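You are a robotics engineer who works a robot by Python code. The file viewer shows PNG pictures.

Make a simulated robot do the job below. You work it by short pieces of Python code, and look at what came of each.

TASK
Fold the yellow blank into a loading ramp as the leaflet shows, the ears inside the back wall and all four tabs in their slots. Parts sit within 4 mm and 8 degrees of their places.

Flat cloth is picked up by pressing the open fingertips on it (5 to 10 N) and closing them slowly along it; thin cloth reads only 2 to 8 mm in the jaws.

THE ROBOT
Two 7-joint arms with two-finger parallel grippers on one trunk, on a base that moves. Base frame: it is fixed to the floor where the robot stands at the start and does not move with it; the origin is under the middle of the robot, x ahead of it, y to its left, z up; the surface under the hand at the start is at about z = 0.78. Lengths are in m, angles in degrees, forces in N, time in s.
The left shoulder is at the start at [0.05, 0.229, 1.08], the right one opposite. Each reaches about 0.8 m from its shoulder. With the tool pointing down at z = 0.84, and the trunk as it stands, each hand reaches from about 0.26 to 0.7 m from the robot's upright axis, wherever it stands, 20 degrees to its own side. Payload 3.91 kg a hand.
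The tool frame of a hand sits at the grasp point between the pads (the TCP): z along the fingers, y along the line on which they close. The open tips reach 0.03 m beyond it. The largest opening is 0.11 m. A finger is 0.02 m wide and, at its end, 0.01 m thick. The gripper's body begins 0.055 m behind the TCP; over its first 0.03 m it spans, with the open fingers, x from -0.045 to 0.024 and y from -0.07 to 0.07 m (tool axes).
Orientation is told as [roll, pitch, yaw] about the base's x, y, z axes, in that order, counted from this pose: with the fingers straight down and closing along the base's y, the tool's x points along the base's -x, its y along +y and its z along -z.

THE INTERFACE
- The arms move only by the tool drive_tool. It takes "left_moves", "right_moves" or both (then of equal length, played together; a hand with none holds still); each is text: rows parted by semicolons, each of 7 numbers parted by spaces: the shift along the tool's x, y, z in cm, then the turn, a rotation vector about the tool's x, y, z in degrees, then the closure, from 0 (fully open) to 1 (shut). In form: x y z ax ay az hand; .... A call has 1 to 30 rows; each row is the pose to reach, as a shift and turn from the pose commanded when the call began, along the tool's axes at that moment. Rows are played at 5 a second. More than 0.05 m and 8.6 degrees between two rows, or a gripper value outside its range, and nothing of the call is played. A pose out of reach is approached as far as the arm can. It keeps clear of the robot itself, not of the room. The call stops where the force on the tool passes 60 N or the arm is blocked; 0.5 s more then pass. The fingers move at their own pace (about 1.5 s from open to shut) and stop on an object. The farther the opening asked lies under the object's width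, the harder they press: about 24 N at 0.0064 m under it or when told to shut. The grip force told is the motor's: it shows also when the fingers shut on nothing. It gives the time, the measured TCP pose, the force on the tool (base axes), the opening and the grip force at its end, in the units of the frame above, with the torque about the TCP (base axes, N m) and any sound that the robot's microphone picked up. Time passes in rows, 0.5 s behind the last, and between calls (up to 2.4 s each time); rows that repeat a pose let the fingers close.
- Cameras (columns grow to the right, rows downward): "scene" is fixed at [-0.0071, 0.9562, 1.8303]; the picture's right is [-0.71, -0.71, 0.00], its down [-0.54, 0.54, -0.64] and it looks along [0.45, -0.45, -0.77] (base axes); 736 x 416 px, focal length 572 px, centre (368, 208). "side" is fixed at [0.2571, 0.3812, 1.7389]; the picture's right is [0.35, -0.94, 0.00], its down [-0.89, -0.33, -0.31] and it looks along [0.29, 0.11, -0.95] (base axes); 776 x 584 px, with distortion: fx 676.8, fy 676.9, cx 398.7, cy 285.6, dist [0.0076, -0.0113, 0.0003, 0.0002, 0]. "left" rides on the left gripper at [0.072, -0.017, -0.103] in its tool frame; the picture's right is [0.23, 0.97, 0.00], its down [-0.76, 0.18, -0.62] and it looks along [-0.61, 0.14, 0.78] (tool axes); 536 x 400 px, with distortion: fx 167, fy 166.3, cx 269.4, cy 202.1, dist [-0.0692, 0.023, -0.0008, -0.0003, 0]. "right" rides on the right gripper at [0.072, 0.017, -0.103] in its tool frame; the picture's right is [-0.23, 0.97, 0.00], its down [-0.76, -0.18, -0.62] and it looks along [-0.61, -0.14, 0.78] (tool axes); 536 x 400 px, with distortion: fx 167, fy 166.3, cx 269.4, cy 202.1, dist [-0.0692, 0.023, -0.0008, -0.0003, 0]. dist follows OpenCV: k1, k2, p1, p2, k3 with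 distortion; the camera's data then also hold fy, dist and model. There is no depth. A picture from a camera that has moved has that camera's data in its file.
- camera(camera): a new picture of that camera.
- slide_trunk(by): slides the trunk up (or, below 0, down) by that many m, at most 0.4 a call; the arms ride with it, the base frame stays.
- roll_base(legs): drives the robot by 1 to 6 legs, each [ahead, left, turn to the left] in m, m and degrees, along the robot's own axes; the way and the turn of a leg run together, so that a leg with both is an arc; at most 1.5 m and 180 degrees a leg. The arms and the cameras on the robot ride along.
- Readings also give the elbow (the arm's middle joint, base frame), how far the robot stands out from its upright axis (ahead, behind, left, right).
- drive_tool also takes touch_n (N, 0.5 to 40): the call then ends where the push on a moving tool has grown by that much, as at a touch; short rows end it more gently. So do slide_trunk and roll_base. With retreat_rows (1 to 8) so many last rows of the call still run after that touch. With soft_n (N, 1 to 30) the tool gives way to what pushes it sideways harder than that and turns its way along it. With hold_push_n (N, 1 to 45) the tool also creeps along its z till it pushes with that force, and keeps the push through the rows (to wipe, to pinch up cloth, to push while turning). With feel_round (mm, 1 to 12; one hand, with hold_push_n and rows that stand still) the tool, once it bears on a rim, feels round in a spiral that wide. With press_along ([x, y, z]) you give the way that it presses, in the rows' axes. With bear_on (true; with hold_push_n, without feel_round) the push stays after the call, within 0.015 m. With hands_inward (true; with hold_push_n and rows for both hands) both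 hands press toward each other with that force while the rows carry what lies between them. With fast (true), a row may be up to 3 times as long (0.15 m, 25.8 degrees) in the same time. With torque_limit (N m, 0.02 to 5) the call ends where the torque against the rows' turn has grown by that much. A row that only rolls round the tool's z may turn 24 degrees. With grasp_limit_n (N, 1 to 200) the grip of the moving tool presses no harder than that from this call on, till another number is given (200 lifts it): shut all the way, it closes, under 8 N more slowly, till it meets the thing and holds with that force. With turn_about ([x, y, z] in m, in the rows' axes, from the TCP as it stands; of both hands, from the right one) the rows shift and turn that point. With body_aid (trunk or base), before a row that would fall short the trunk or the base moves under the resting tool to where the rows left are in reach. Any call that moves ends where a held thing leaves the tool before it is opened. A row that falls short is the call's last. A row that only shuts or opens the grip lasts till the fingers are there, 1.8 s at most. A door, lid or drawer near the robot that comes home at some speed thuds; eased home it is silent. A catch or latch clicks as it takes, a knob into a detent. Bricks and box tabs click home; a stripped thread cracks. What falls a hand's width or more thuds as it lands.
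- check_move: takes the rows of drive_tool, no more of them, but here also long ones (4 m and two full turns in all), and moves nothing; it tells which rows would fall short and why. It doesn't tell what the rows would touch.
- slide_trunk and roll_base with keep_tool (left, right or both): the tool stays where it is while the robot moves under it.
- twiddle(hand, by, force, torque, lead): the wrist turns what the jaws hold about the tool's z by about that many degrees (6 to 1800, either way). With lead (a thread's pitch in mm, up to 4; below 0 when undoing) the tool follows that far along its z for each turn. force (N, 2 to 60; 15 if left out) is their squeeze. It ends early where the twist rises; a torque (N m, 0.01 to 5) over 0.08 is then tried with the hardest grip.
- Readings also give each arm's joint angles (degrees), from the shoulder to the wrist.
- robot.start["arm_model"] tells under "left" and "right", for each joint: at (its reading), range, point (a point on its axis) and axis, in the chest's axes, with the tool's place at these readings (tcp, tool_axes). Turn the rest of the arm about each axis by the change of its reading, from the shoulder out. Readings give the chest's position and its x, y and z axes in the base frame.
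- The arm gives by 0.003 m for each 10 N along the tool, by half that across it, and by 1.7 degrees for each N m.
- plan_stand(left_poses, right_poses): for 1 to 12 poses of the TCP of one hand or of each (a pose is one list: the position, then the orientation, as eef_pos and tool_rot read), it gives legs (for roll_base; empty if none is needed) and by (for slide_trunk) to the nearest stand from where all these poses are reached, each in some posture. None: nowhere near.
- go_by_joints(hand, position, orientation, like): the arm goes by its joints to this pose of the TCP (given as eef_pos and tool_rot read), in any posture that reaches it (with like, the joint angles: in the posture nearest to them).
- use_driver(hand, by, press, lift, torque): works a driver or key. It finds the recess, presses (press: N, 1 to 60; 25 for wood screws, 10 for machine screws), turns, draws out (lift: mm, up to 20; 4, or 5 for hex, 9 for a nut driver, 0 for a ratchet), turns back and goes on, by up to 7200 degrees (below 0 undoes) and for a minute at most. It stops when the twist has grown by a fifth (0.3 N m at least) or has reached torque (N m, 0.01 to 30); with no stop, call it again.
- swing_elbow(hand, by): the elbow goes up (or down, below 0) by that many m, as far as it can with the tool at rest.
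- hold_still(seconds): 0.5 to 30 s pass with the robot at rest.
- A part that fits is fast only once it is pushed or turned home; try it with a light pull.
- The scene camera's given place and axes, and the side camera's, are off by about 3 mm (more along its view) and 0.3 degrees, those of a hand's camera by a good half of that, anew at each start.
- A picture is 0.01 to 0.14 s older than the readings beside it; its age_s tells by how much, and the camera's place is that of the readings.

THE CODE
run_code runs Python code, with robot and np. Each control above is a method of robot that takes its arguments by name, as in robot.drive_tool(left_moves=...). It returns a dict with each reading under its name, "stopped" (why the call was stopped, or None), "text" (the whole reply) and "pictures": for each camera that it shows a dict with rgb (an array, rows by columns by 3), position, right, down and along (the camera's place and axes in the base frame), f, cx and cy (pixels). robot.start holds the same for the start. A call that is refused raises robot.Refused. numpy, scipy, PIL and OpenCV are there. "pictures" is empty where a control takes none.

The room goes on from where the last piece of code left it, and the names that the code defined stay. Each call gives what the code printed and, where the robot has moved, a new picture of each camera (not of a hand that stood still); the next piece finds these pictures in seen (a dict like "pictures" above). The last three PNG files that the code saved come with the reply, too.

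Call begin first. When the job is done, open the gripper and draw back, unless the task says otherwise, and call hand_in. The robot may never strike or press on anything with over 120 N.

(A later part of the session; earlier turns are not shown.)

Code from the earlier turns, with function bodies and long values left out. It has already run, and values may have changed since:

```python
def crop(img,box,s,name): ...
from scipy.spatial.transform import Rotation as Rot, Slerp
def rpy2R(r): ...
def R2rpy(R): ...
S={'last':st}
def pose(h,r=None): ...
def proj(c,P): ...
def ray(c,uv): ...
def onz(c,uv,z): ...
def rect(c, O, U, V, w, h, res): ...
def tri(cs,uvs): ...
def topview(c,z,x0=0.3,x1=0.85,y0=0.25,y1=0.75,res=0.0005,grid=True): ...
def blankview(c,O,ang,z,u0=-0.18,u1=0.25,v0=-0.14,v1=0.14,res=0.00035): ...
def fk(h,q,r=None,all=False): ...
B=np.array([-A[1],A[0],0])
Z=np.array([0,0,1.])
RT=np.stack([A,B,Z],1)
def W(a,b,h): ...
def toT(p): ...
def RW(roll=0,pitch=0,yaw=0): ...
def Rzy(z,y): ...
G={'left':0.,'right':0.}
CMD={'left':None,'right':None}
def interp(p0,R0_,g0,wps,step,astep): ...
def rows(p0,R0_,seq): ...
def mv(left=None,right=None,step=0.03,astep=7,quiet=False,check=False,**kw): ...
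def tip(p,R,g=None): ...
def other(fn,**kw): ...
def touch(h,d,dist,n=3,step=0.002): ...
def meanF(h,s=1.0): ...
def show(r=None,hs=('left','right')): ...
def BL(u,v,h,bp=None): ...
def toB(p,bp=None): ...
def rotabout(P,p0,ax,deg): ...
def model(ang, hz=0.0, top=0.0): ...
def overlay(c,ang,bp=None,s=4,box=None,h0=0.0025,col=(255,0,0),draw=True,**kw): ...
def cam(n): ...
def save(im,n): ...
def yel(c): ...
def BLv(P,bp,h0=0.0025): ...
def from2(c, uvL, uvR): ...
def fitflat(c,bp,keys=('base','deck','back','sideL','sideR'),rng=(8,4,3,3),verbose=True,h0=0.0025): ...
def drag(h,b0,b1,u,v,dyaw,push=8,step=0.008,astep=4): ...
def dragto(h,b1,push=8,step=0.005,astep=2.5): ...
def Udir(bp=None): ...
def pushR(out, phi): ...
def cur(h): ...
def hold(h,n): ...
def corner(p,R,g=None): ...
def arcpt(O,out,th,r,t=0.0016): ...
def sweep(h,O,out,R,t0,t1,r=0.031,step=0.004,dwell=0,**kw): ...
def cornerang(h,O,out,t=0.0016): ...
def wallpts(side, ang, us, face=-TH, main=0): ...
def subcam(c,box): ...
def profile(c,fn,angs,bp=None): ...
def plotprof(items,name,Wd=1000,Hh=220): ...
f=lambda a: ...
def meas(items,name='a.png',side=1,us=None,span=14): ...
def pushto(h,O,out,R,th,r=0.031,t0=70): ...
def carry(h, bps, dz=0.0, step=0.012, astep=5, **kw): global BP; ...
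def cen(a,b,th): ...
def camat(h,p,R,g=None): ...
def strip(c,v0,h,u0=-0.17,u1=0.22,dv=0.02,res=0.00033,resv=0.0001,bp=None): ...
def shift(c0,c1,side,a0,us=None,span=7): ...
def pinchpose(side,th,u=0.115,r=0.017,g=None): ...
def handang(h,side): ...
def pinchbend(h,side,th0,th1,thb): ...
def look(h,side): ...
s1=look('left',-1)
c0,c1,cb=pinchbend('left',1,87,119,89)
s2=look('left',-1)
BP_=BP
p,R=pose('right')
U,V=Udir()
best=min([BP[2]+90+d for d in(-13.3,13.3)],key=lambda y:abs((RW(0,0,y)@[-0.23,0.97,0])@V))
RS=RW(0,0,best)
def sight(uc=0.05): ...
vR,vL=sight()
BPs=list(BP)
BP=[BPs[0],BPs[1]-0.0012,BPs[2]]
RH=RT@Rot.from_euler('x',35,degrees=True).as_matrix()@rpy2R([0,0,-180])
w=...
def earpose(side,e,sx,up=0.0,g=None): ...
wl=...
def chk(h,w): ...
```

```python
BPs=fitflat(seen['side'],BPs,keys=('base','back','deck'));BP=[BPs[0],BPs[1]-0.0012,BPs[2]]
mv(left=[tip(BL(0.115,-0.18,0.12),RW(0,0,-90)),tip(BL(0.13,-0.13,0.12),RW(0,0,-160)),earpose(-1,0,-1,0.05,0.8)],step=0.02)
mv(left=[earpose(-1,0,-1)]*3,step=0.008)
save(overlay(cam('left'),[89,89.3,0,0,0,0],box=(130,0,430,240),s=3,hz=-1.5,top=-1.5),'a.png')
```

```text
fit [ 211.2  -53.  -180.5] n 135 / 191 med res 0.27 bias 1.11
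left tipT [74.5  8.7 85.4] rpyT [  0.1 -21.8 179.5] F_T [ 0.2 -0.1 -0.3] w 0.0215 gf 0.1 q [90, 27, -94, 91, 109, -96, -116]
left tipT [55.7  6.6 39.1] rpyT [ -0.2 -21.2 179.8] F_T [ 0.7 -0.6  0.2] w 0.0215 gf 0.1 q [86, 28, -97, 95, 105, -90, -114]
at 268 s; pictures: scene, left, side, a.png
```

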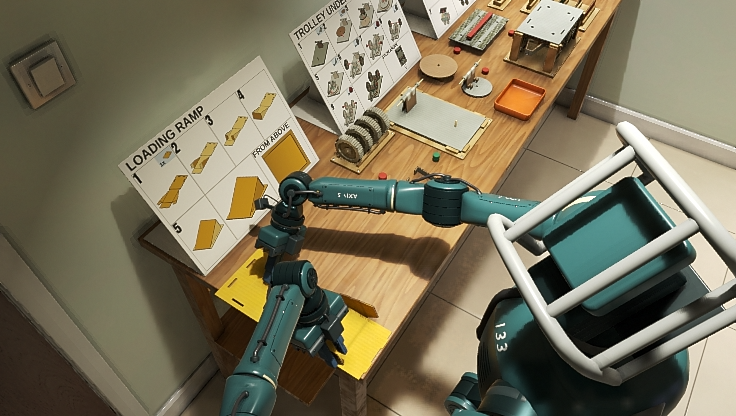

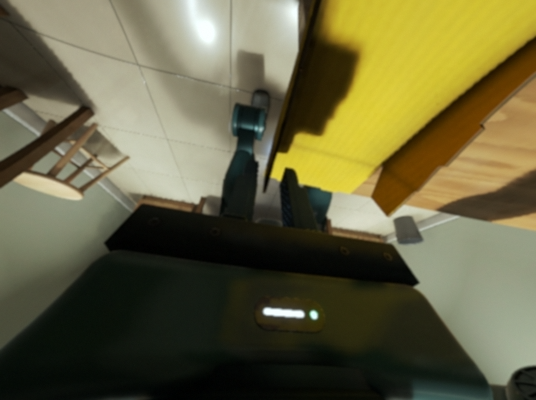

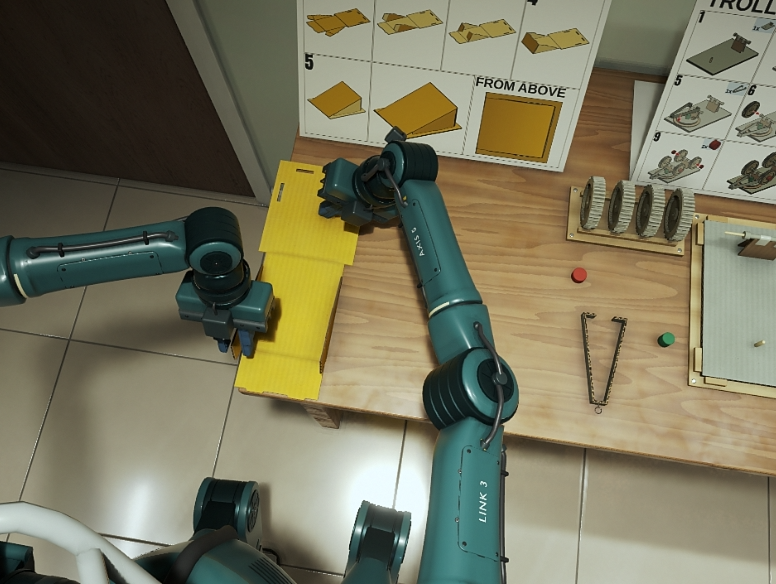

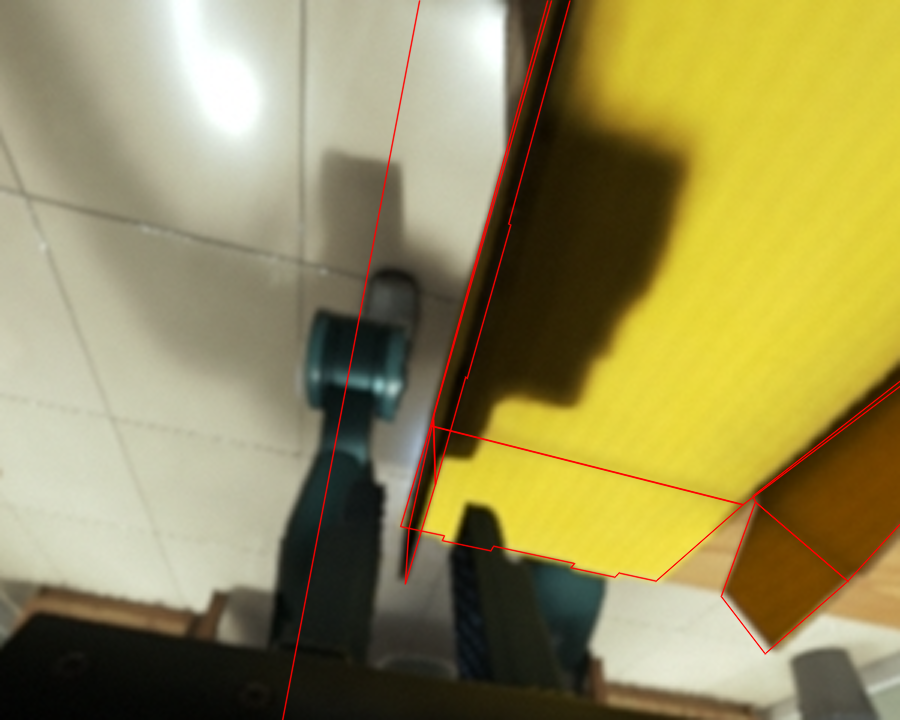

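```python
def earbend(h,side,sx,e0,e1,eb):
    mv(**{h:[earpose(side,e0,sx,g=1.0)]*2},grasp_limit_n=10,quiet=True);print('grip',S['last'][h+'_width'],meanF(h,0.5))
    es=np.linspace(e0,e1,int(np.ceil(abs(e1-e0)/5))+1)[1:]
    for part in np.array_split(es,3 if len(es)>12 else 1):
        mv(**{h:[earpose(side,e,sx) for e in part]},quiet=True);print(round(part[-1]),np.array(S['last'][h+'_wrist_force'])@RT,S['last'][h+'_width'],S['last']['stopped'])
    mv(**{h:[earpose(side,e1,sx)]*2},quiet=True);cb=cam(h)
    mv(**{h:[earpose(side,e,sx) for e in np.linspace(e1,eb,7)[1:]]+[earpose(side,eb,sx,g=0.8)]*2},quiet=True)
    c=cam(h)
    mv(**{h:[earpose(side,eb,sx,0.06)]},step=0.01)
    return cb,c
cb,c1=earbend('left',-1,-1,0,114,86)
mv(left=[tip(BL(0.13,-0.17,0.12),RW(0,0,-90))],step=0.02,quiet=True)
s=cam('side');BPs=fitflat(s,BPs,keys=('base','back','deck'))
save(np.hstack([overlay(cb,[89,89.3,0,114,0,0],box=(150,60,400,240),s=2.5,hz=-1.5,top=-1.5),overlay(c1,[89,89.3,0,86,0,0],box=(150,60,400,240),s=2.5,hz=-1.5,top=-1.5)]),'a.png')
save(overlay(s,[89,89.3,0,86,0,0],bp=BPs,box=(215,240,365,410),s=6,hz=-1.5,top=-1.5),'b.png')
```

```text
grip 0.0024 [2.1979 0.2634 1.1   ]
40 [ 1.6075 -0.1258  1.6   ] 0.0025 None
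79 [-0.0882 -1.9215  0.8   ] 0.0025 None
114 [ 3.5641 -1.0379  0.1   ] 0.0023 None
left tipT [ 95.  -15.3  86.2] rpyT [-21.1  -1.6 -94. ] F_T [-0.4 -0.2  0. ] w 0.0223 gf 0.1 q [94, 21, -100, 83, 114, -92, -33]
fit [ 211.1  -49.8 -180.2] n 136 / 191 med res 0.28 bias 1.18
at 282 s; pictures: scene, left, side, a.png, b.png
```

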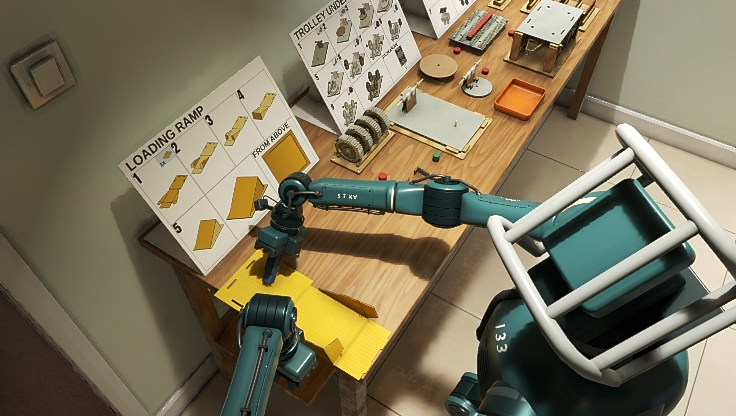

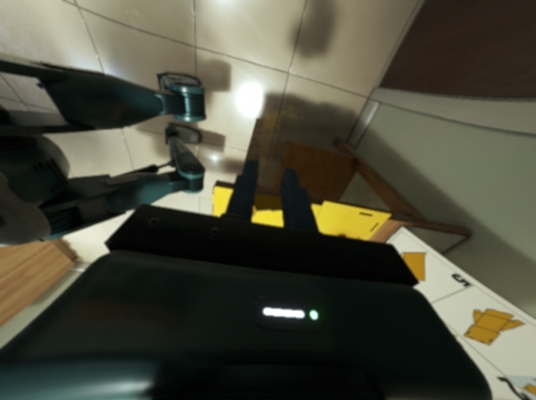

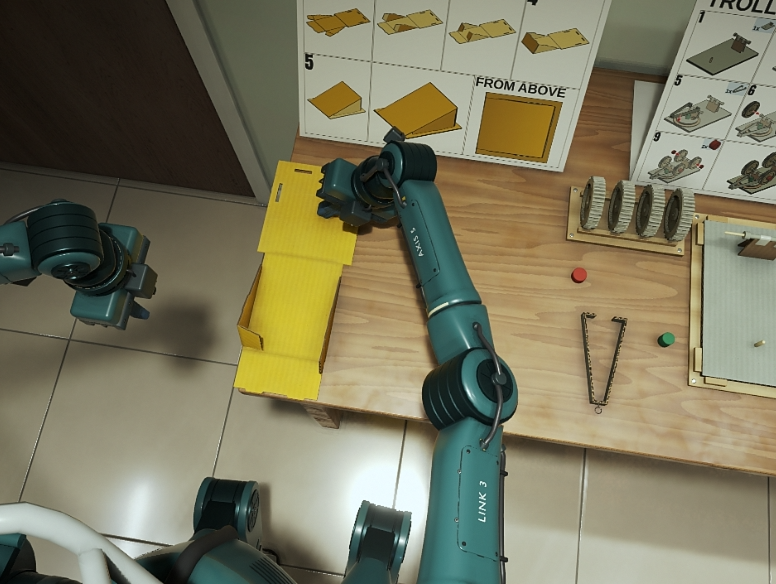

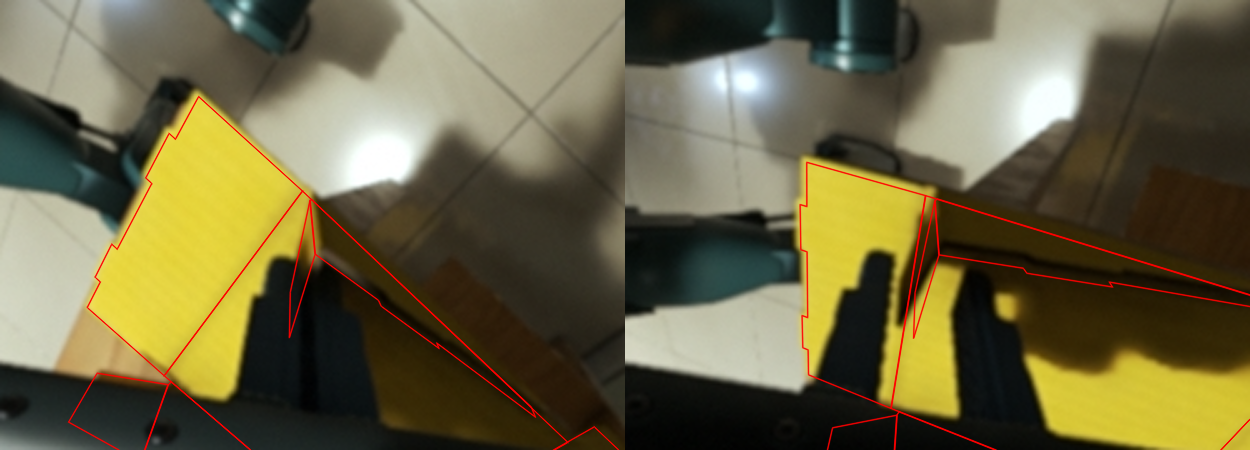

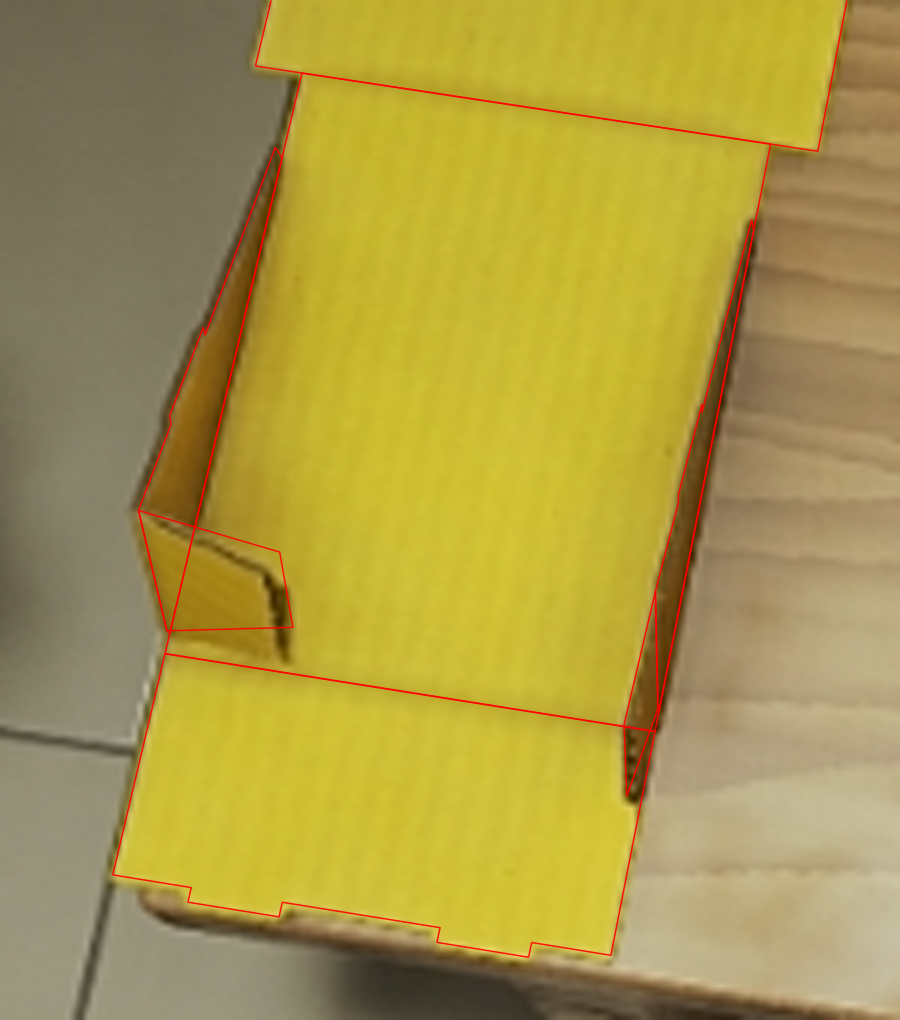

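```python
def hold(h,n,down=True):
    CMD[h]=None;p,R=pose(h)
    return mv(**{h:[(p,R)]*6},hold_push_n=n,bear_on=True,press_along=list(map(float,R.T@-Z)))
p,R=pose('right');CMD['right']=None
mv(right=[(p+0.008*Z-0.002*B,R)],step=0.004)
hold('right',10)
def earpose(side,e,sx,up=0.0,g=None,off=0.028):
    U,V=Udir();inw=-V*side;c=-0.3644*U+0.9312*Z;e0=0.9312*U+0.3644*Z
    t=np.radians(e);ed=e0*np.cos(t)+inw*np.sin(t)
    top=BL(0.128,0.060*side,0.001+0.049);z=-c;x=ed*sx
    return tip(top+ed*off+c*(up-0.021),np.stack([x,np.cross(z,x),z],1),g)
def refit(keys=('base','back','deck')):
    global BPs,BP
    s=cam('side');BPs=fitflat(s,BPs,keys=keys);BP=[BPs[0],BPs[1]-0.0012,BPs[2]];return s
refit()
mv(left=[earpose(-1,74,-1,0.06,0.8)],step=0.02,quiet=True);mv(left=[earpose(-1,74,-1)]*2,step=0.008)
cb,c1=earbend('left',-1,-1,74,129,88)
mv(left=[tip(BL(0.13,-0.17,0.12),RW(0,0,-90))],step=0.02,quiet=True)
s=refit()
save(np.hstack([overlay(cb,[89,89.3,0,129,0,0],box=(150,60,400,240),s=2.5,hz=-1.5,top=-1.5),overlay(c1,[89,89.3,0,88,0,0],box=(150,60,400,240),s=2.5,hz=-1.5,top=-1.5)]),'a.png')
save(overlay(s,[89,89.3,0,88,0,0],bp=BPs,box=(215,290,365,400),s=6,hz=-1.5,top=-1.5),'b.png')
```

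```text
right tipT [289.4 -66.9   8.8] rpyT [ -35.1   -0.1 -179.9] F_T [0.4 0.7 0.9] w 0.0 gf 0.1 q [69, 3, -59, 34, -93, 74, 20]
right tipT [290.6 -67.2   8.2] rpyT [ -35.4   -0.1 -179.8] F_T [-1.9 -1.1  9.7] w 0.0 gf 0.0 q [69, 2, -59, 33, -93, 74, 20]
fit [ 210.8  -50.6 -180.4] n 135 / 191 med res 0.29 bias 1.12
left tipT [ 70.7 -18.6  34.2] rpyT [ -20.7   -5.7 -105.5] F_T [-0.  -0.2 -1.3] w 0.0223 gf 0.1 q [89, 22, -102, 88, 109, -86, -42]
grip 0.0033 [ 4.737 -1.789 -0.5  ]
129 [ 4.8324 -2.3191  0.6   ] 0.0034 None
left tipT [ 96.7 -19.5  85.1] rpyT [-21.3  -0.8 -92.1] F_T [-0.3 -0.  -0.1] w 0.0217 gf 0.1 q [93, 20, -99, 83, 113, -92, -31]
fit [ 210.6  -49.7 -180.3] n 136 / 191 med res 0.3 bias 1.13
at 299 s; pictures: scene, left, side, a.png, b.png
```

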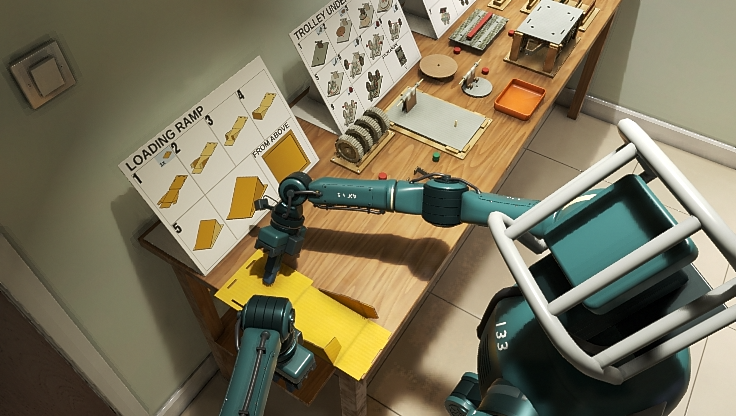

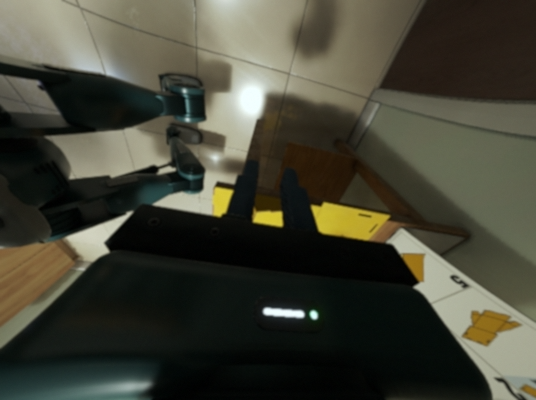

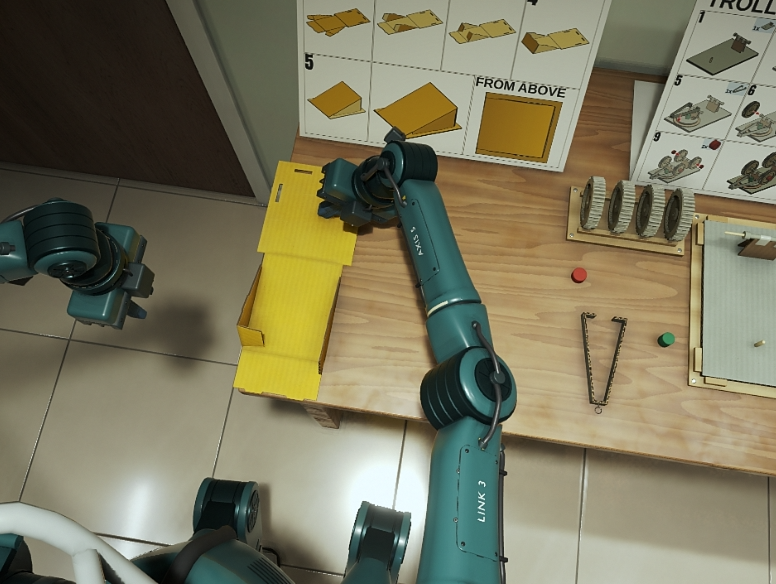

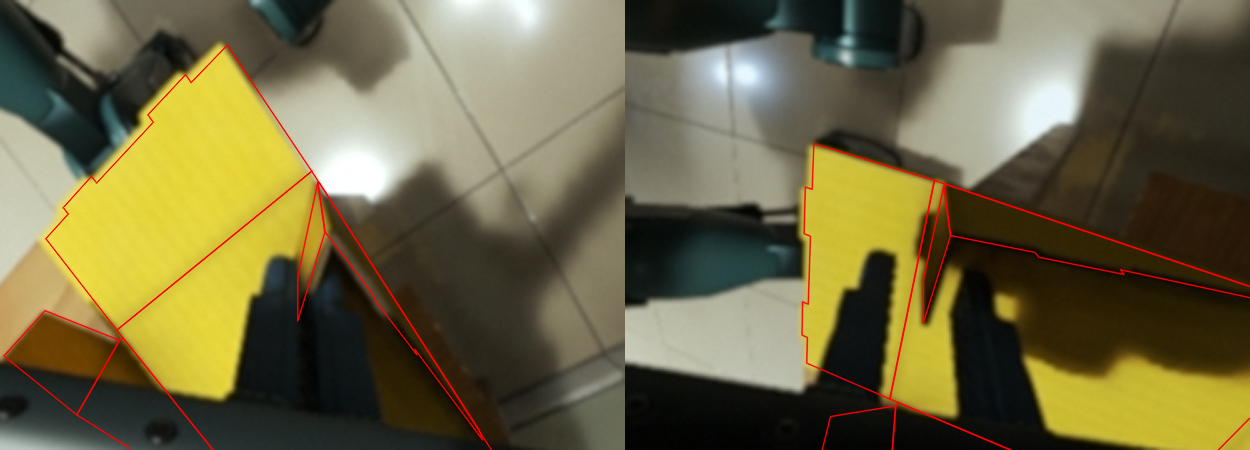

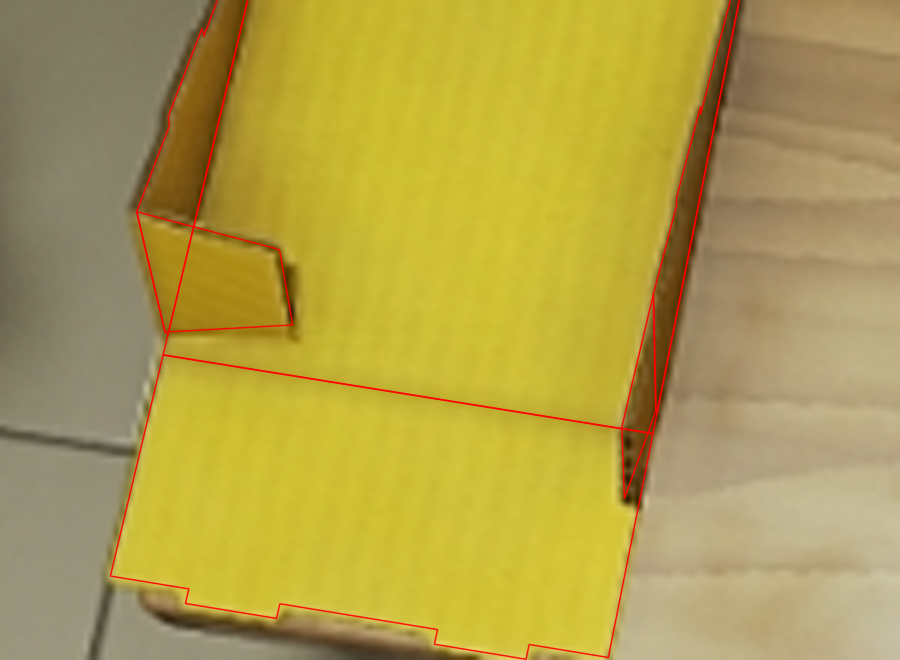

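```python
wl=[tip(BL(0.14,-0.10,0.12),RW(0,0,-20)),earpose(1,0,1,0.06,0.8),earpose(1,0,1),earpose(1,60,1),earpose(1,130,1)]
chk('left',wl)
mv(left=wl[:2],step=0.02,quiet=True);mv(left=[earpose(1,0,1)]*2,step=0.008)
c0=cam('left')
cb,c1=earbend('left',1,1,0,126,86)
mv(left=[tip(BL(0.13,-0.17,0.12),RW(0,0,-90))],step=0.02,quiet=True)
s=refit()
save(np.hstack([overlay(cb,[89,89.3,126,88,0,0],box=(150,60,400,240),s=2.5,hz=-1.5,top=-1.5),overlay(c1,[89,89.3,86,88,0,0],box=(150,60,400,240),s=2.5,hz=-1.5,top=-1.5)]),'a.png')
save(overlay(s,[89,89.3,86,88,0,0],bp=BPs,box=(215,290,365,400),s=6,hz=-1.5,top=-1.5),'b.png')
```

```text
every row is in reach
left tipT [  48.4 -109.7   44. ] rpyT [-0.1 21.5 -0.4] F_T [ 0.  -0.3  0.3] w 0.0217 gf 0.1 q [91, 7, -105, 82, 114, -82, 70]
grip 0.0094 [ 1.8586 -0.8919 -0.8   ]
44 [ 1.0275  1.5245 -1.2   ] 0.0027 None
87 [ 2.5093 -0.2088 -2.2   ] 0.0028 None
126 [ 1.806   0.3439 -3.    ] 0.0033 None
left tipT [ 94.  -81.7  88. ] rpyT [-21.2   1.6 -86.6] F_T [ 0.8 -0.1  0.5] w 0.0216 gf 0.0 q [89, 10, -94, 75, 109, -95, -21]
fit [ 210.9  -48.9 -181.1] n 135 / 191 med res 0.32 bias 1.05
at 321 s; pictures: scene, side, a.png, b.png
```

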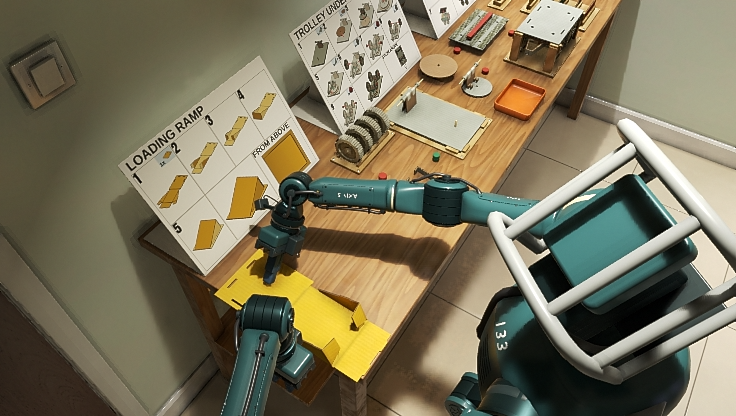

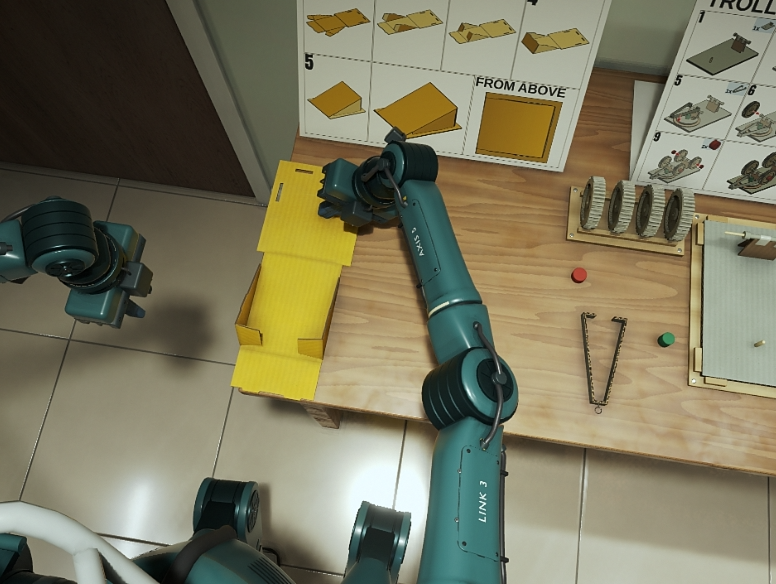

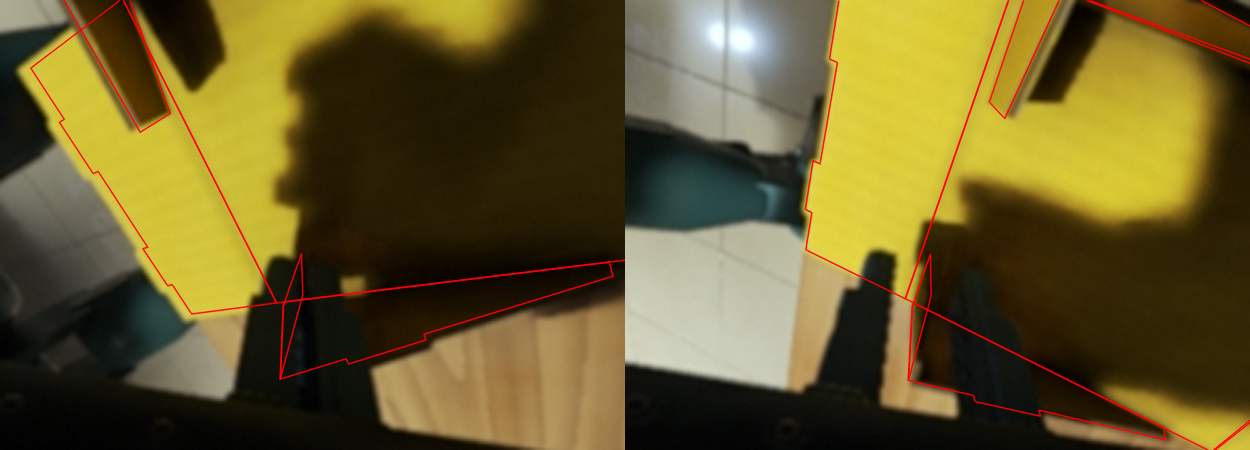

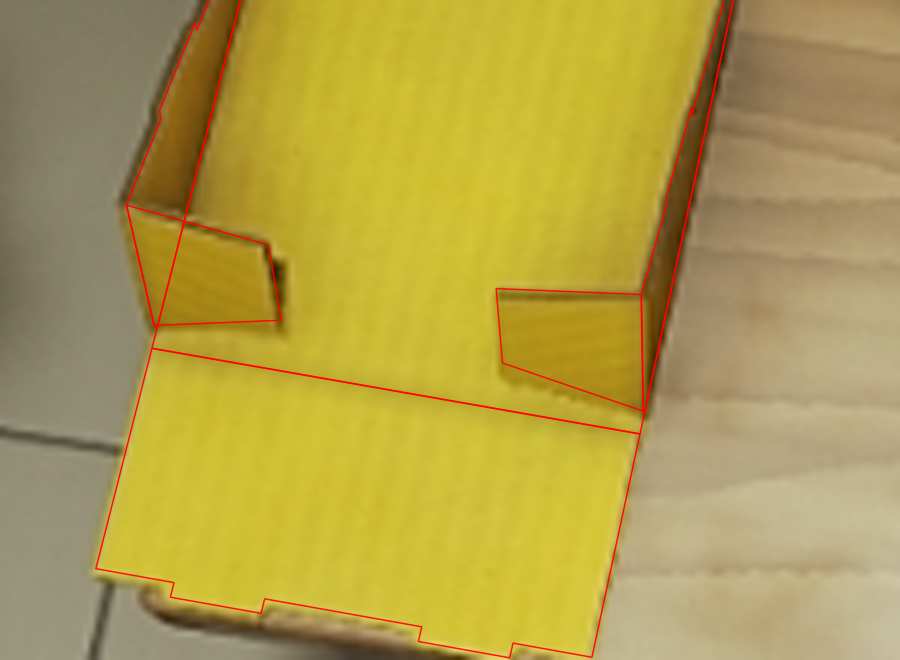

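```python
mv(left=[earpose(1,84,1,0.06,0.8)],step=0.02,quiet=True);mv(left=[earpose(1,84,1)]*2,step=0.008)
cb,c1=earbend('left',1,1,84,132,89)
mv(left=[tip(BL(0.13,-0.25,0.12),RW(0,0,-60))],step=0.02,quiet=True)
p,R=pose('right');CMD['right']=None
mv(right=[(p+0.025*Z,R)],step=0.008,quiet=True)
RS=RW(0,0,BPs[2]+90+13.3)
mv(right=[tip(BL(0.0,0.02,0.10),RS)],quiet=True)
s=refit();BP=list(BPs)
vR,vL=sight()
s=refit();BP=list(BPs)
save(np.vstack([strip(vR,-0.06,0.0025,u0=-0.16,u1=0.25,dv=0.015,resv=0.00007),strip(vL,0.06,0.0025,u0=-0.16,u1=0.25,dv=0.015,resv=0.00007)]),'a.png')
save(overlay(s,[89,89.3,89,88,0,0],bp=BPs,box=(215,290,365,400),s=6,hz=-1.5,top=-1.5),'b.png')
save(np.hstack([overlay(vR,[89,89.3,89,88,0,0],box=(0,40,200,220),s=3,hz=-1.5,top=-1.5),overlay(vL,[89,89.3,89,88,0,0],box=(0,0,200,180),s=3,hz=-1.5,top=-1.5)]),'c.png')
```

```text
left tipT [ 71.7 -81.1  33.2] rpyT [-21.3   2.  -85.7] F_T [0.8 0.3 0.1] w 0.0216 gf 0.1 q [86, 11, -98, 80, 107, -89, -18]
grip 0.0019 [ 1.4493 -0.3996  1.6   ]
132 [5.7496 0.6573 0.6   ] 0.0025 None
left tipT [ 96.1 -80.2  87.1] rpyT [-21.3   0.2 -90.5] F_T [ 0.4  0.2 -0.3] w 0.0222 gf 0.1 q [91, 10, -95, 75, 112, -95, -26]
fit [ 211.9  -50.2 -181.3] n 104 / 191 med res 0.52 bias 1.05
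right tipT [162.4 -62.8  17.3] rpyT [  0.1   0.2 -77.8] F_T [-0.  -0.5  0.6] w 0.0 gf 0.0 q [74, 7, -81, 74, -107, 92, -37]
right tipT [ 161.3 -182.8   15.7] rpyT [  0.1   0.1 -77.8] F_T [0.2 0.1 0.2] w 0.0 gf 0.1 q [72, 27, -79, 89, -106, 92, -42]
[ 0.0499 -0.0599  0.1511] [0.0478 0.0591 0.1497]
fit [ 211.6  -49.8 -181.2] n 178 / 191 med res 0.31 bias 1.14
at 350 s; pictures: scene, right, left, side, a.png, b.png, c.png
```

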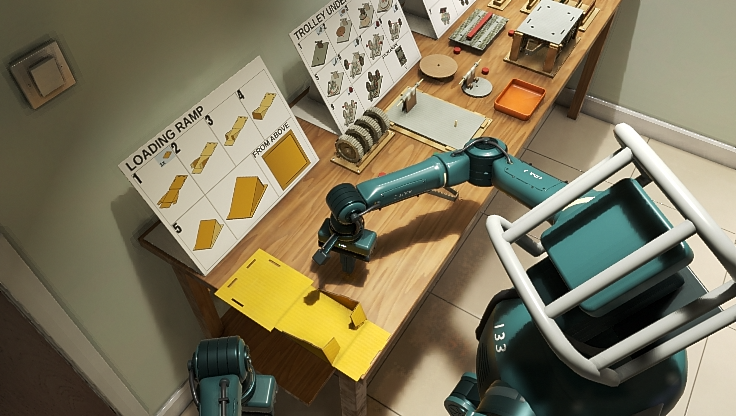

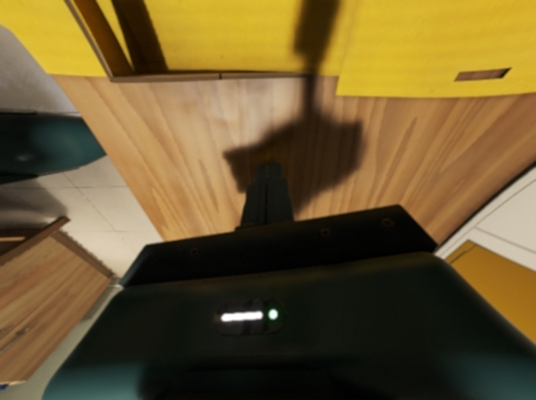

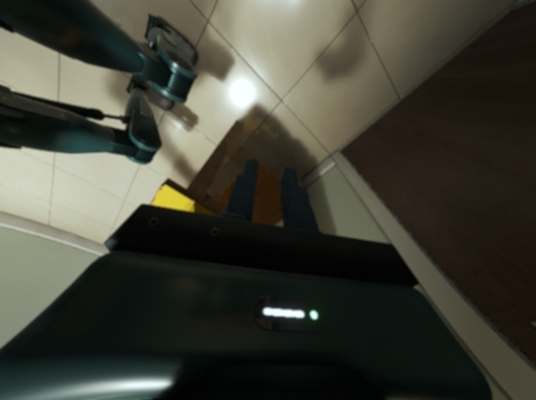

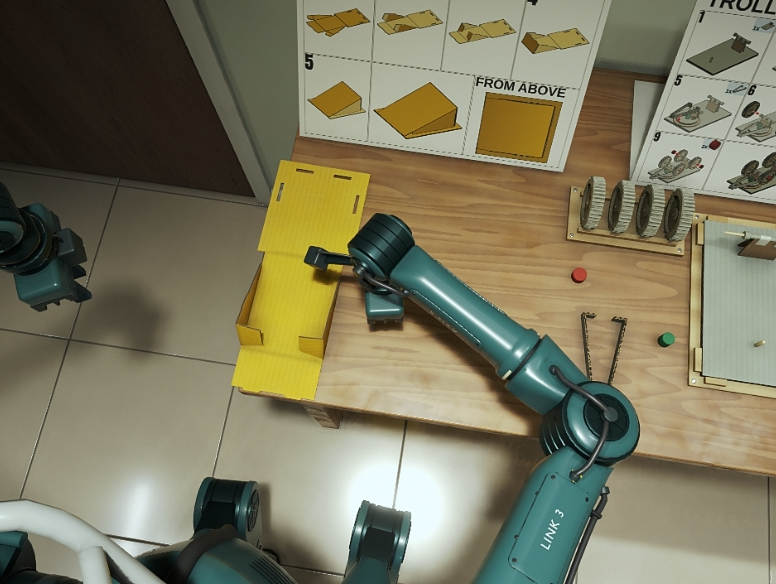

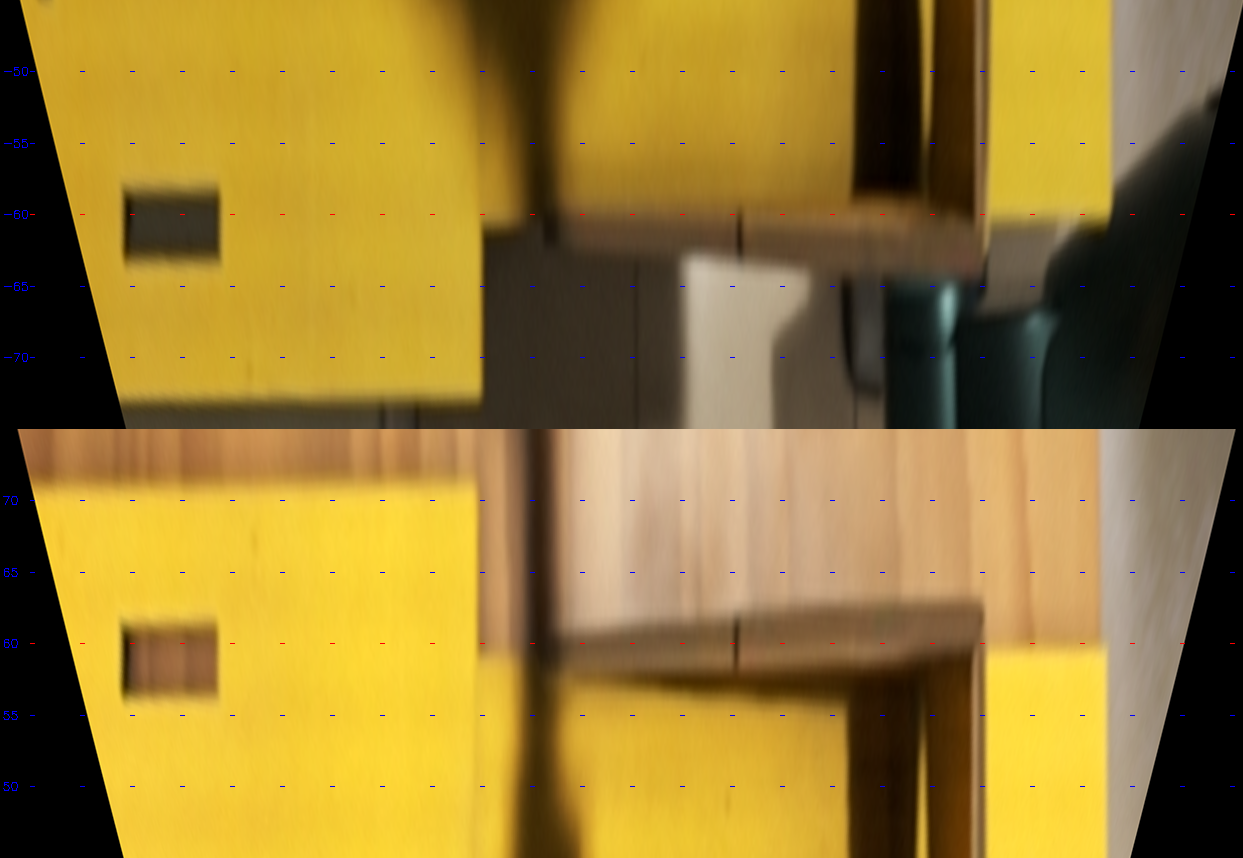

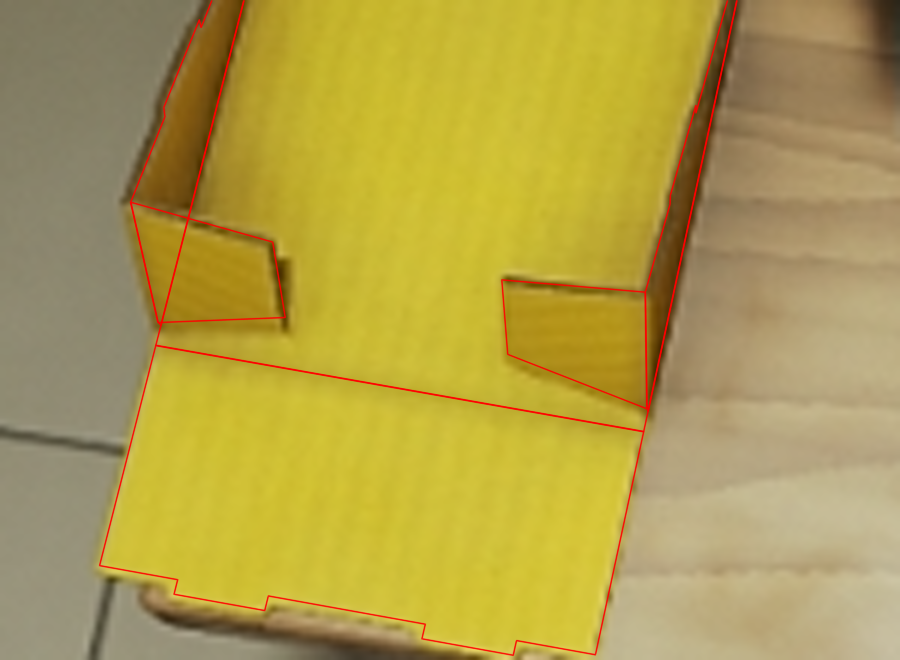

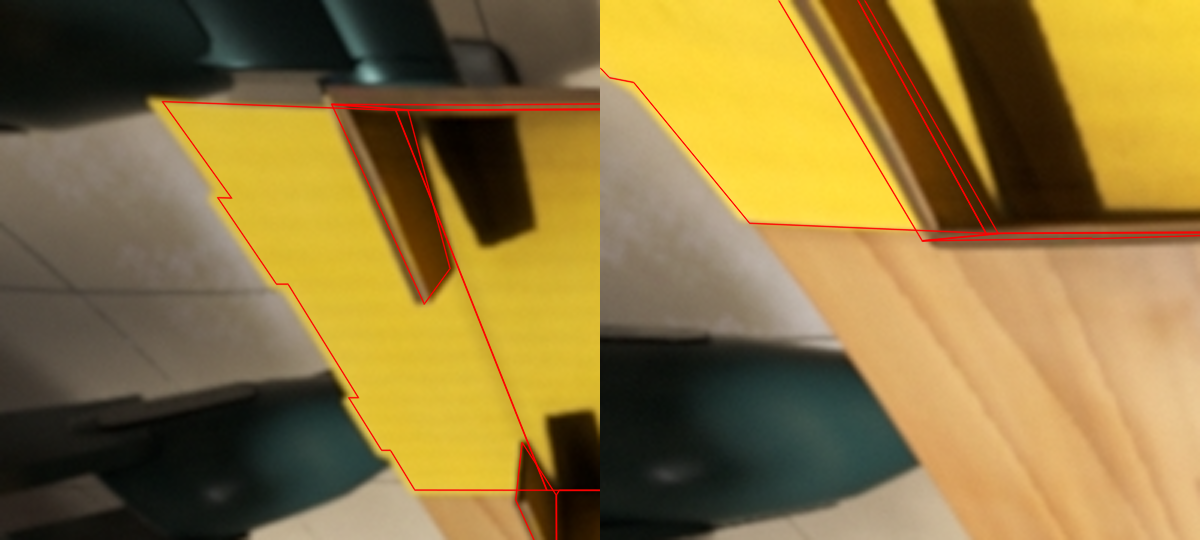

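```python
mv(right=[tip(BL(0.06,0.13,0.09),RS),pinchpose(1,89,u=0.105,r=0.08,g=0.8),pinchpose(1,89,u=0.105,r=0.07)],step=0.02,quiet=True)
mv(right=[pinchpose(1,89,u=0.105,r=0.016)]*2,step=0.008)
mv(right=[pinchpose(1,89,u=0.105,r=0.016,g=1.0)]*4,grasp_limit_n=10)
path=[cen(0.175,-0.15,BP[2]),cen(0.16,-0.15,-270),[0.135,-0.128,-270]]
for b in path: carry('right',[b],quiet=True)
show(None,['right'])
p,R=cur('right')
mv(right=[(p,R,0.8)]*3+[(p+0.07*Z,R)],step=0.01,quiet=True)
mv(right=[tip(W(0.10,-0.33,0.12),RW(0,0,0),1.0)])
BPs=list(BP);s=refit();print(fitflat(cam('scene'),BPs,keys=('base','back','deck')))
save(overlay(s,[89,89.3,89,88,0,0],bp=BPs,s=3,hz=-1.5,top=-1.5),'a.png')
```

```text
right tipT [ 103.6 -107.3   14.4] rpyT [ 1.2  0.2 -1.4] F_T [-0.4 -0.  -0.5] w 0.0217 gf 0.1 q [74, 20, -85, 96, -104, 90, -104]
right tipT [ 105.9 -108.8   17.5] rpyT [ 0.8  0.  -0.9] F_T [ 0.2 -0.7 -0.1] w 0.0031 gf 24.0 q [75, 20, -84, 96, -104, 91, -104]
right tipT [ 73.3 -24.7  18.3] rpyT [  0.8  -0.1 -90. ] F_T [-0.2  0.1  0.5] w 0.0031 gf 10.4 q [69, 5, -79, 91, -112, 98, -8]
right tipT [ 100.6 -331.6  120.4] rpyT [-0.3  0.1  0.3] F_T [-0.5  0.4  0. ] w 0.0 gf 17.5 q [81, 55, -74, 110, -92, 100, -127]
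fit [ 131.9 -129.3 -270.1] n 191 / 191 med res 0.2 bias 0.61
fit [ 129.2 -135.6 -269.6] n 83 / 191 med res 0.3 bias 0.93
[0.1292148650577102, -0.13556875470163024, -269.6342406741135]
at 371 s; pictures: scene, right, side, a.png
```

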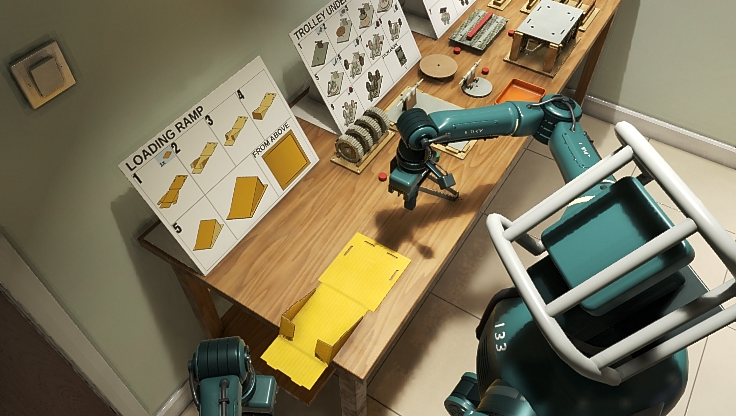

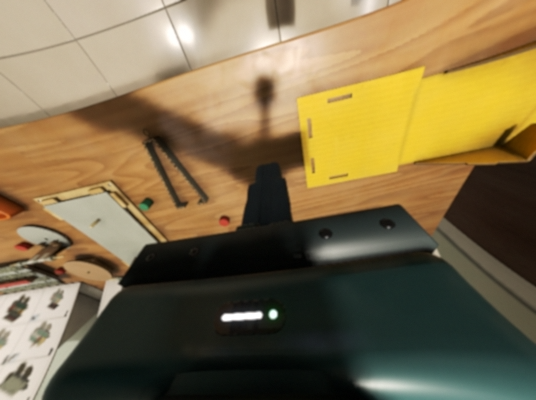

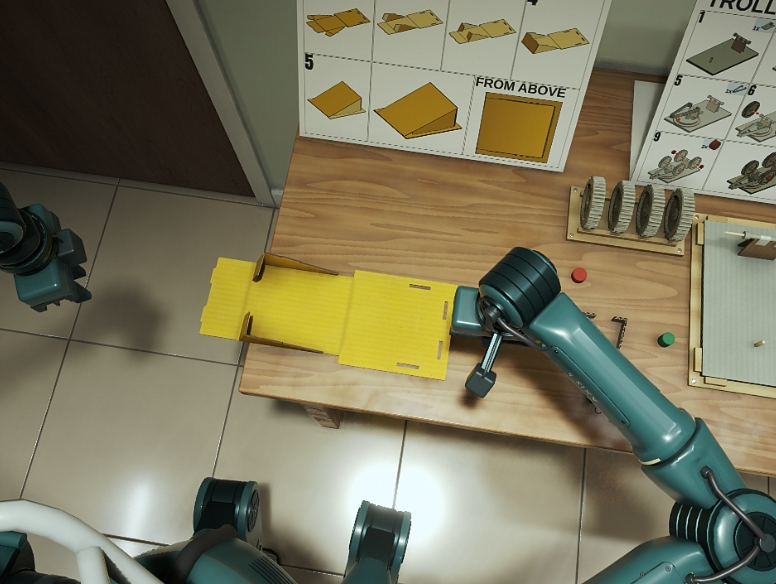

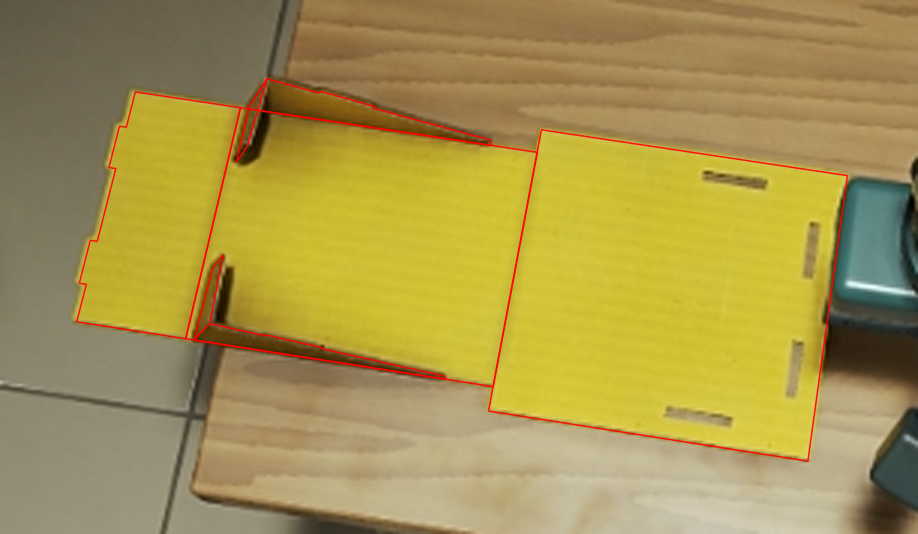

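```python
mv(right=[tip(BL(0.055,0,0.09),RW()),tip(BL(0.055,0,0.008),RW())],step=0.015,quiet=True);hold('right',12)
U,V=Udir();O=BL(0.1513,0,0.001);RL=pushR(U,35)
w=[tip(O+U*0.15+Z*0.09,RW(0,0,0),1.0),corner(O+U*0.12+Z*0.03,RL),corner(O+U*0.10-Z*0.035,RL),corner(O+U*0.06-Z*0.035,RL),corner(O+U*0.041-Z*0.025,RL)]
chk('left',w)
mv(left=w,step=0.02)
sweep('left',O,U,RL,-28,100,r=0.040,dwell=2);print(meanF('left'),cornerang('left',O,U))
save(overlay(cam('left'),[89,89.3,89,88,99,0],box=(130,20,430,220),s=3,hz=-1.5,top=-1.5),'a.png')
save(overlay(cam('right'),[89,89.3,89,88,99,0],box=(236,0,536,260),s=3,hz=-1.5,top=-1.5),'b.png')
```

```text
right tipT [130.3 -74.2   3. ] rpyT [ 0.  -0.1 -0. ] F_T [-1.8 -2.5 12.9] w 0.0 gf 17.1 q [74, 11, -86, 83, -105, 89, -109]
every row is in reach
left tipT [132.3  65.8 -31.3] rpyT [ 0.1 54.8 90. ] F_T [ 0.4 -0.4  0. ] w 0.0 gf 10.3 q [68, 54, -98, 86, 143, -47, 86]
left tipT [133.5  22.2  34. ] rpyT [-0.  54.8 90.1] F_T [0.8 3.2 0.3] w 0.0 gf 10.7 q [76, 54, -98, 95, 138, -43, 100]
[-0.2557  3.7275  0.2   ] (np.float64(98.38445814617027), np.float64(0.04141844477673757))
at 394 s; pictures: scene, right, left, side, a.png, b.png
```

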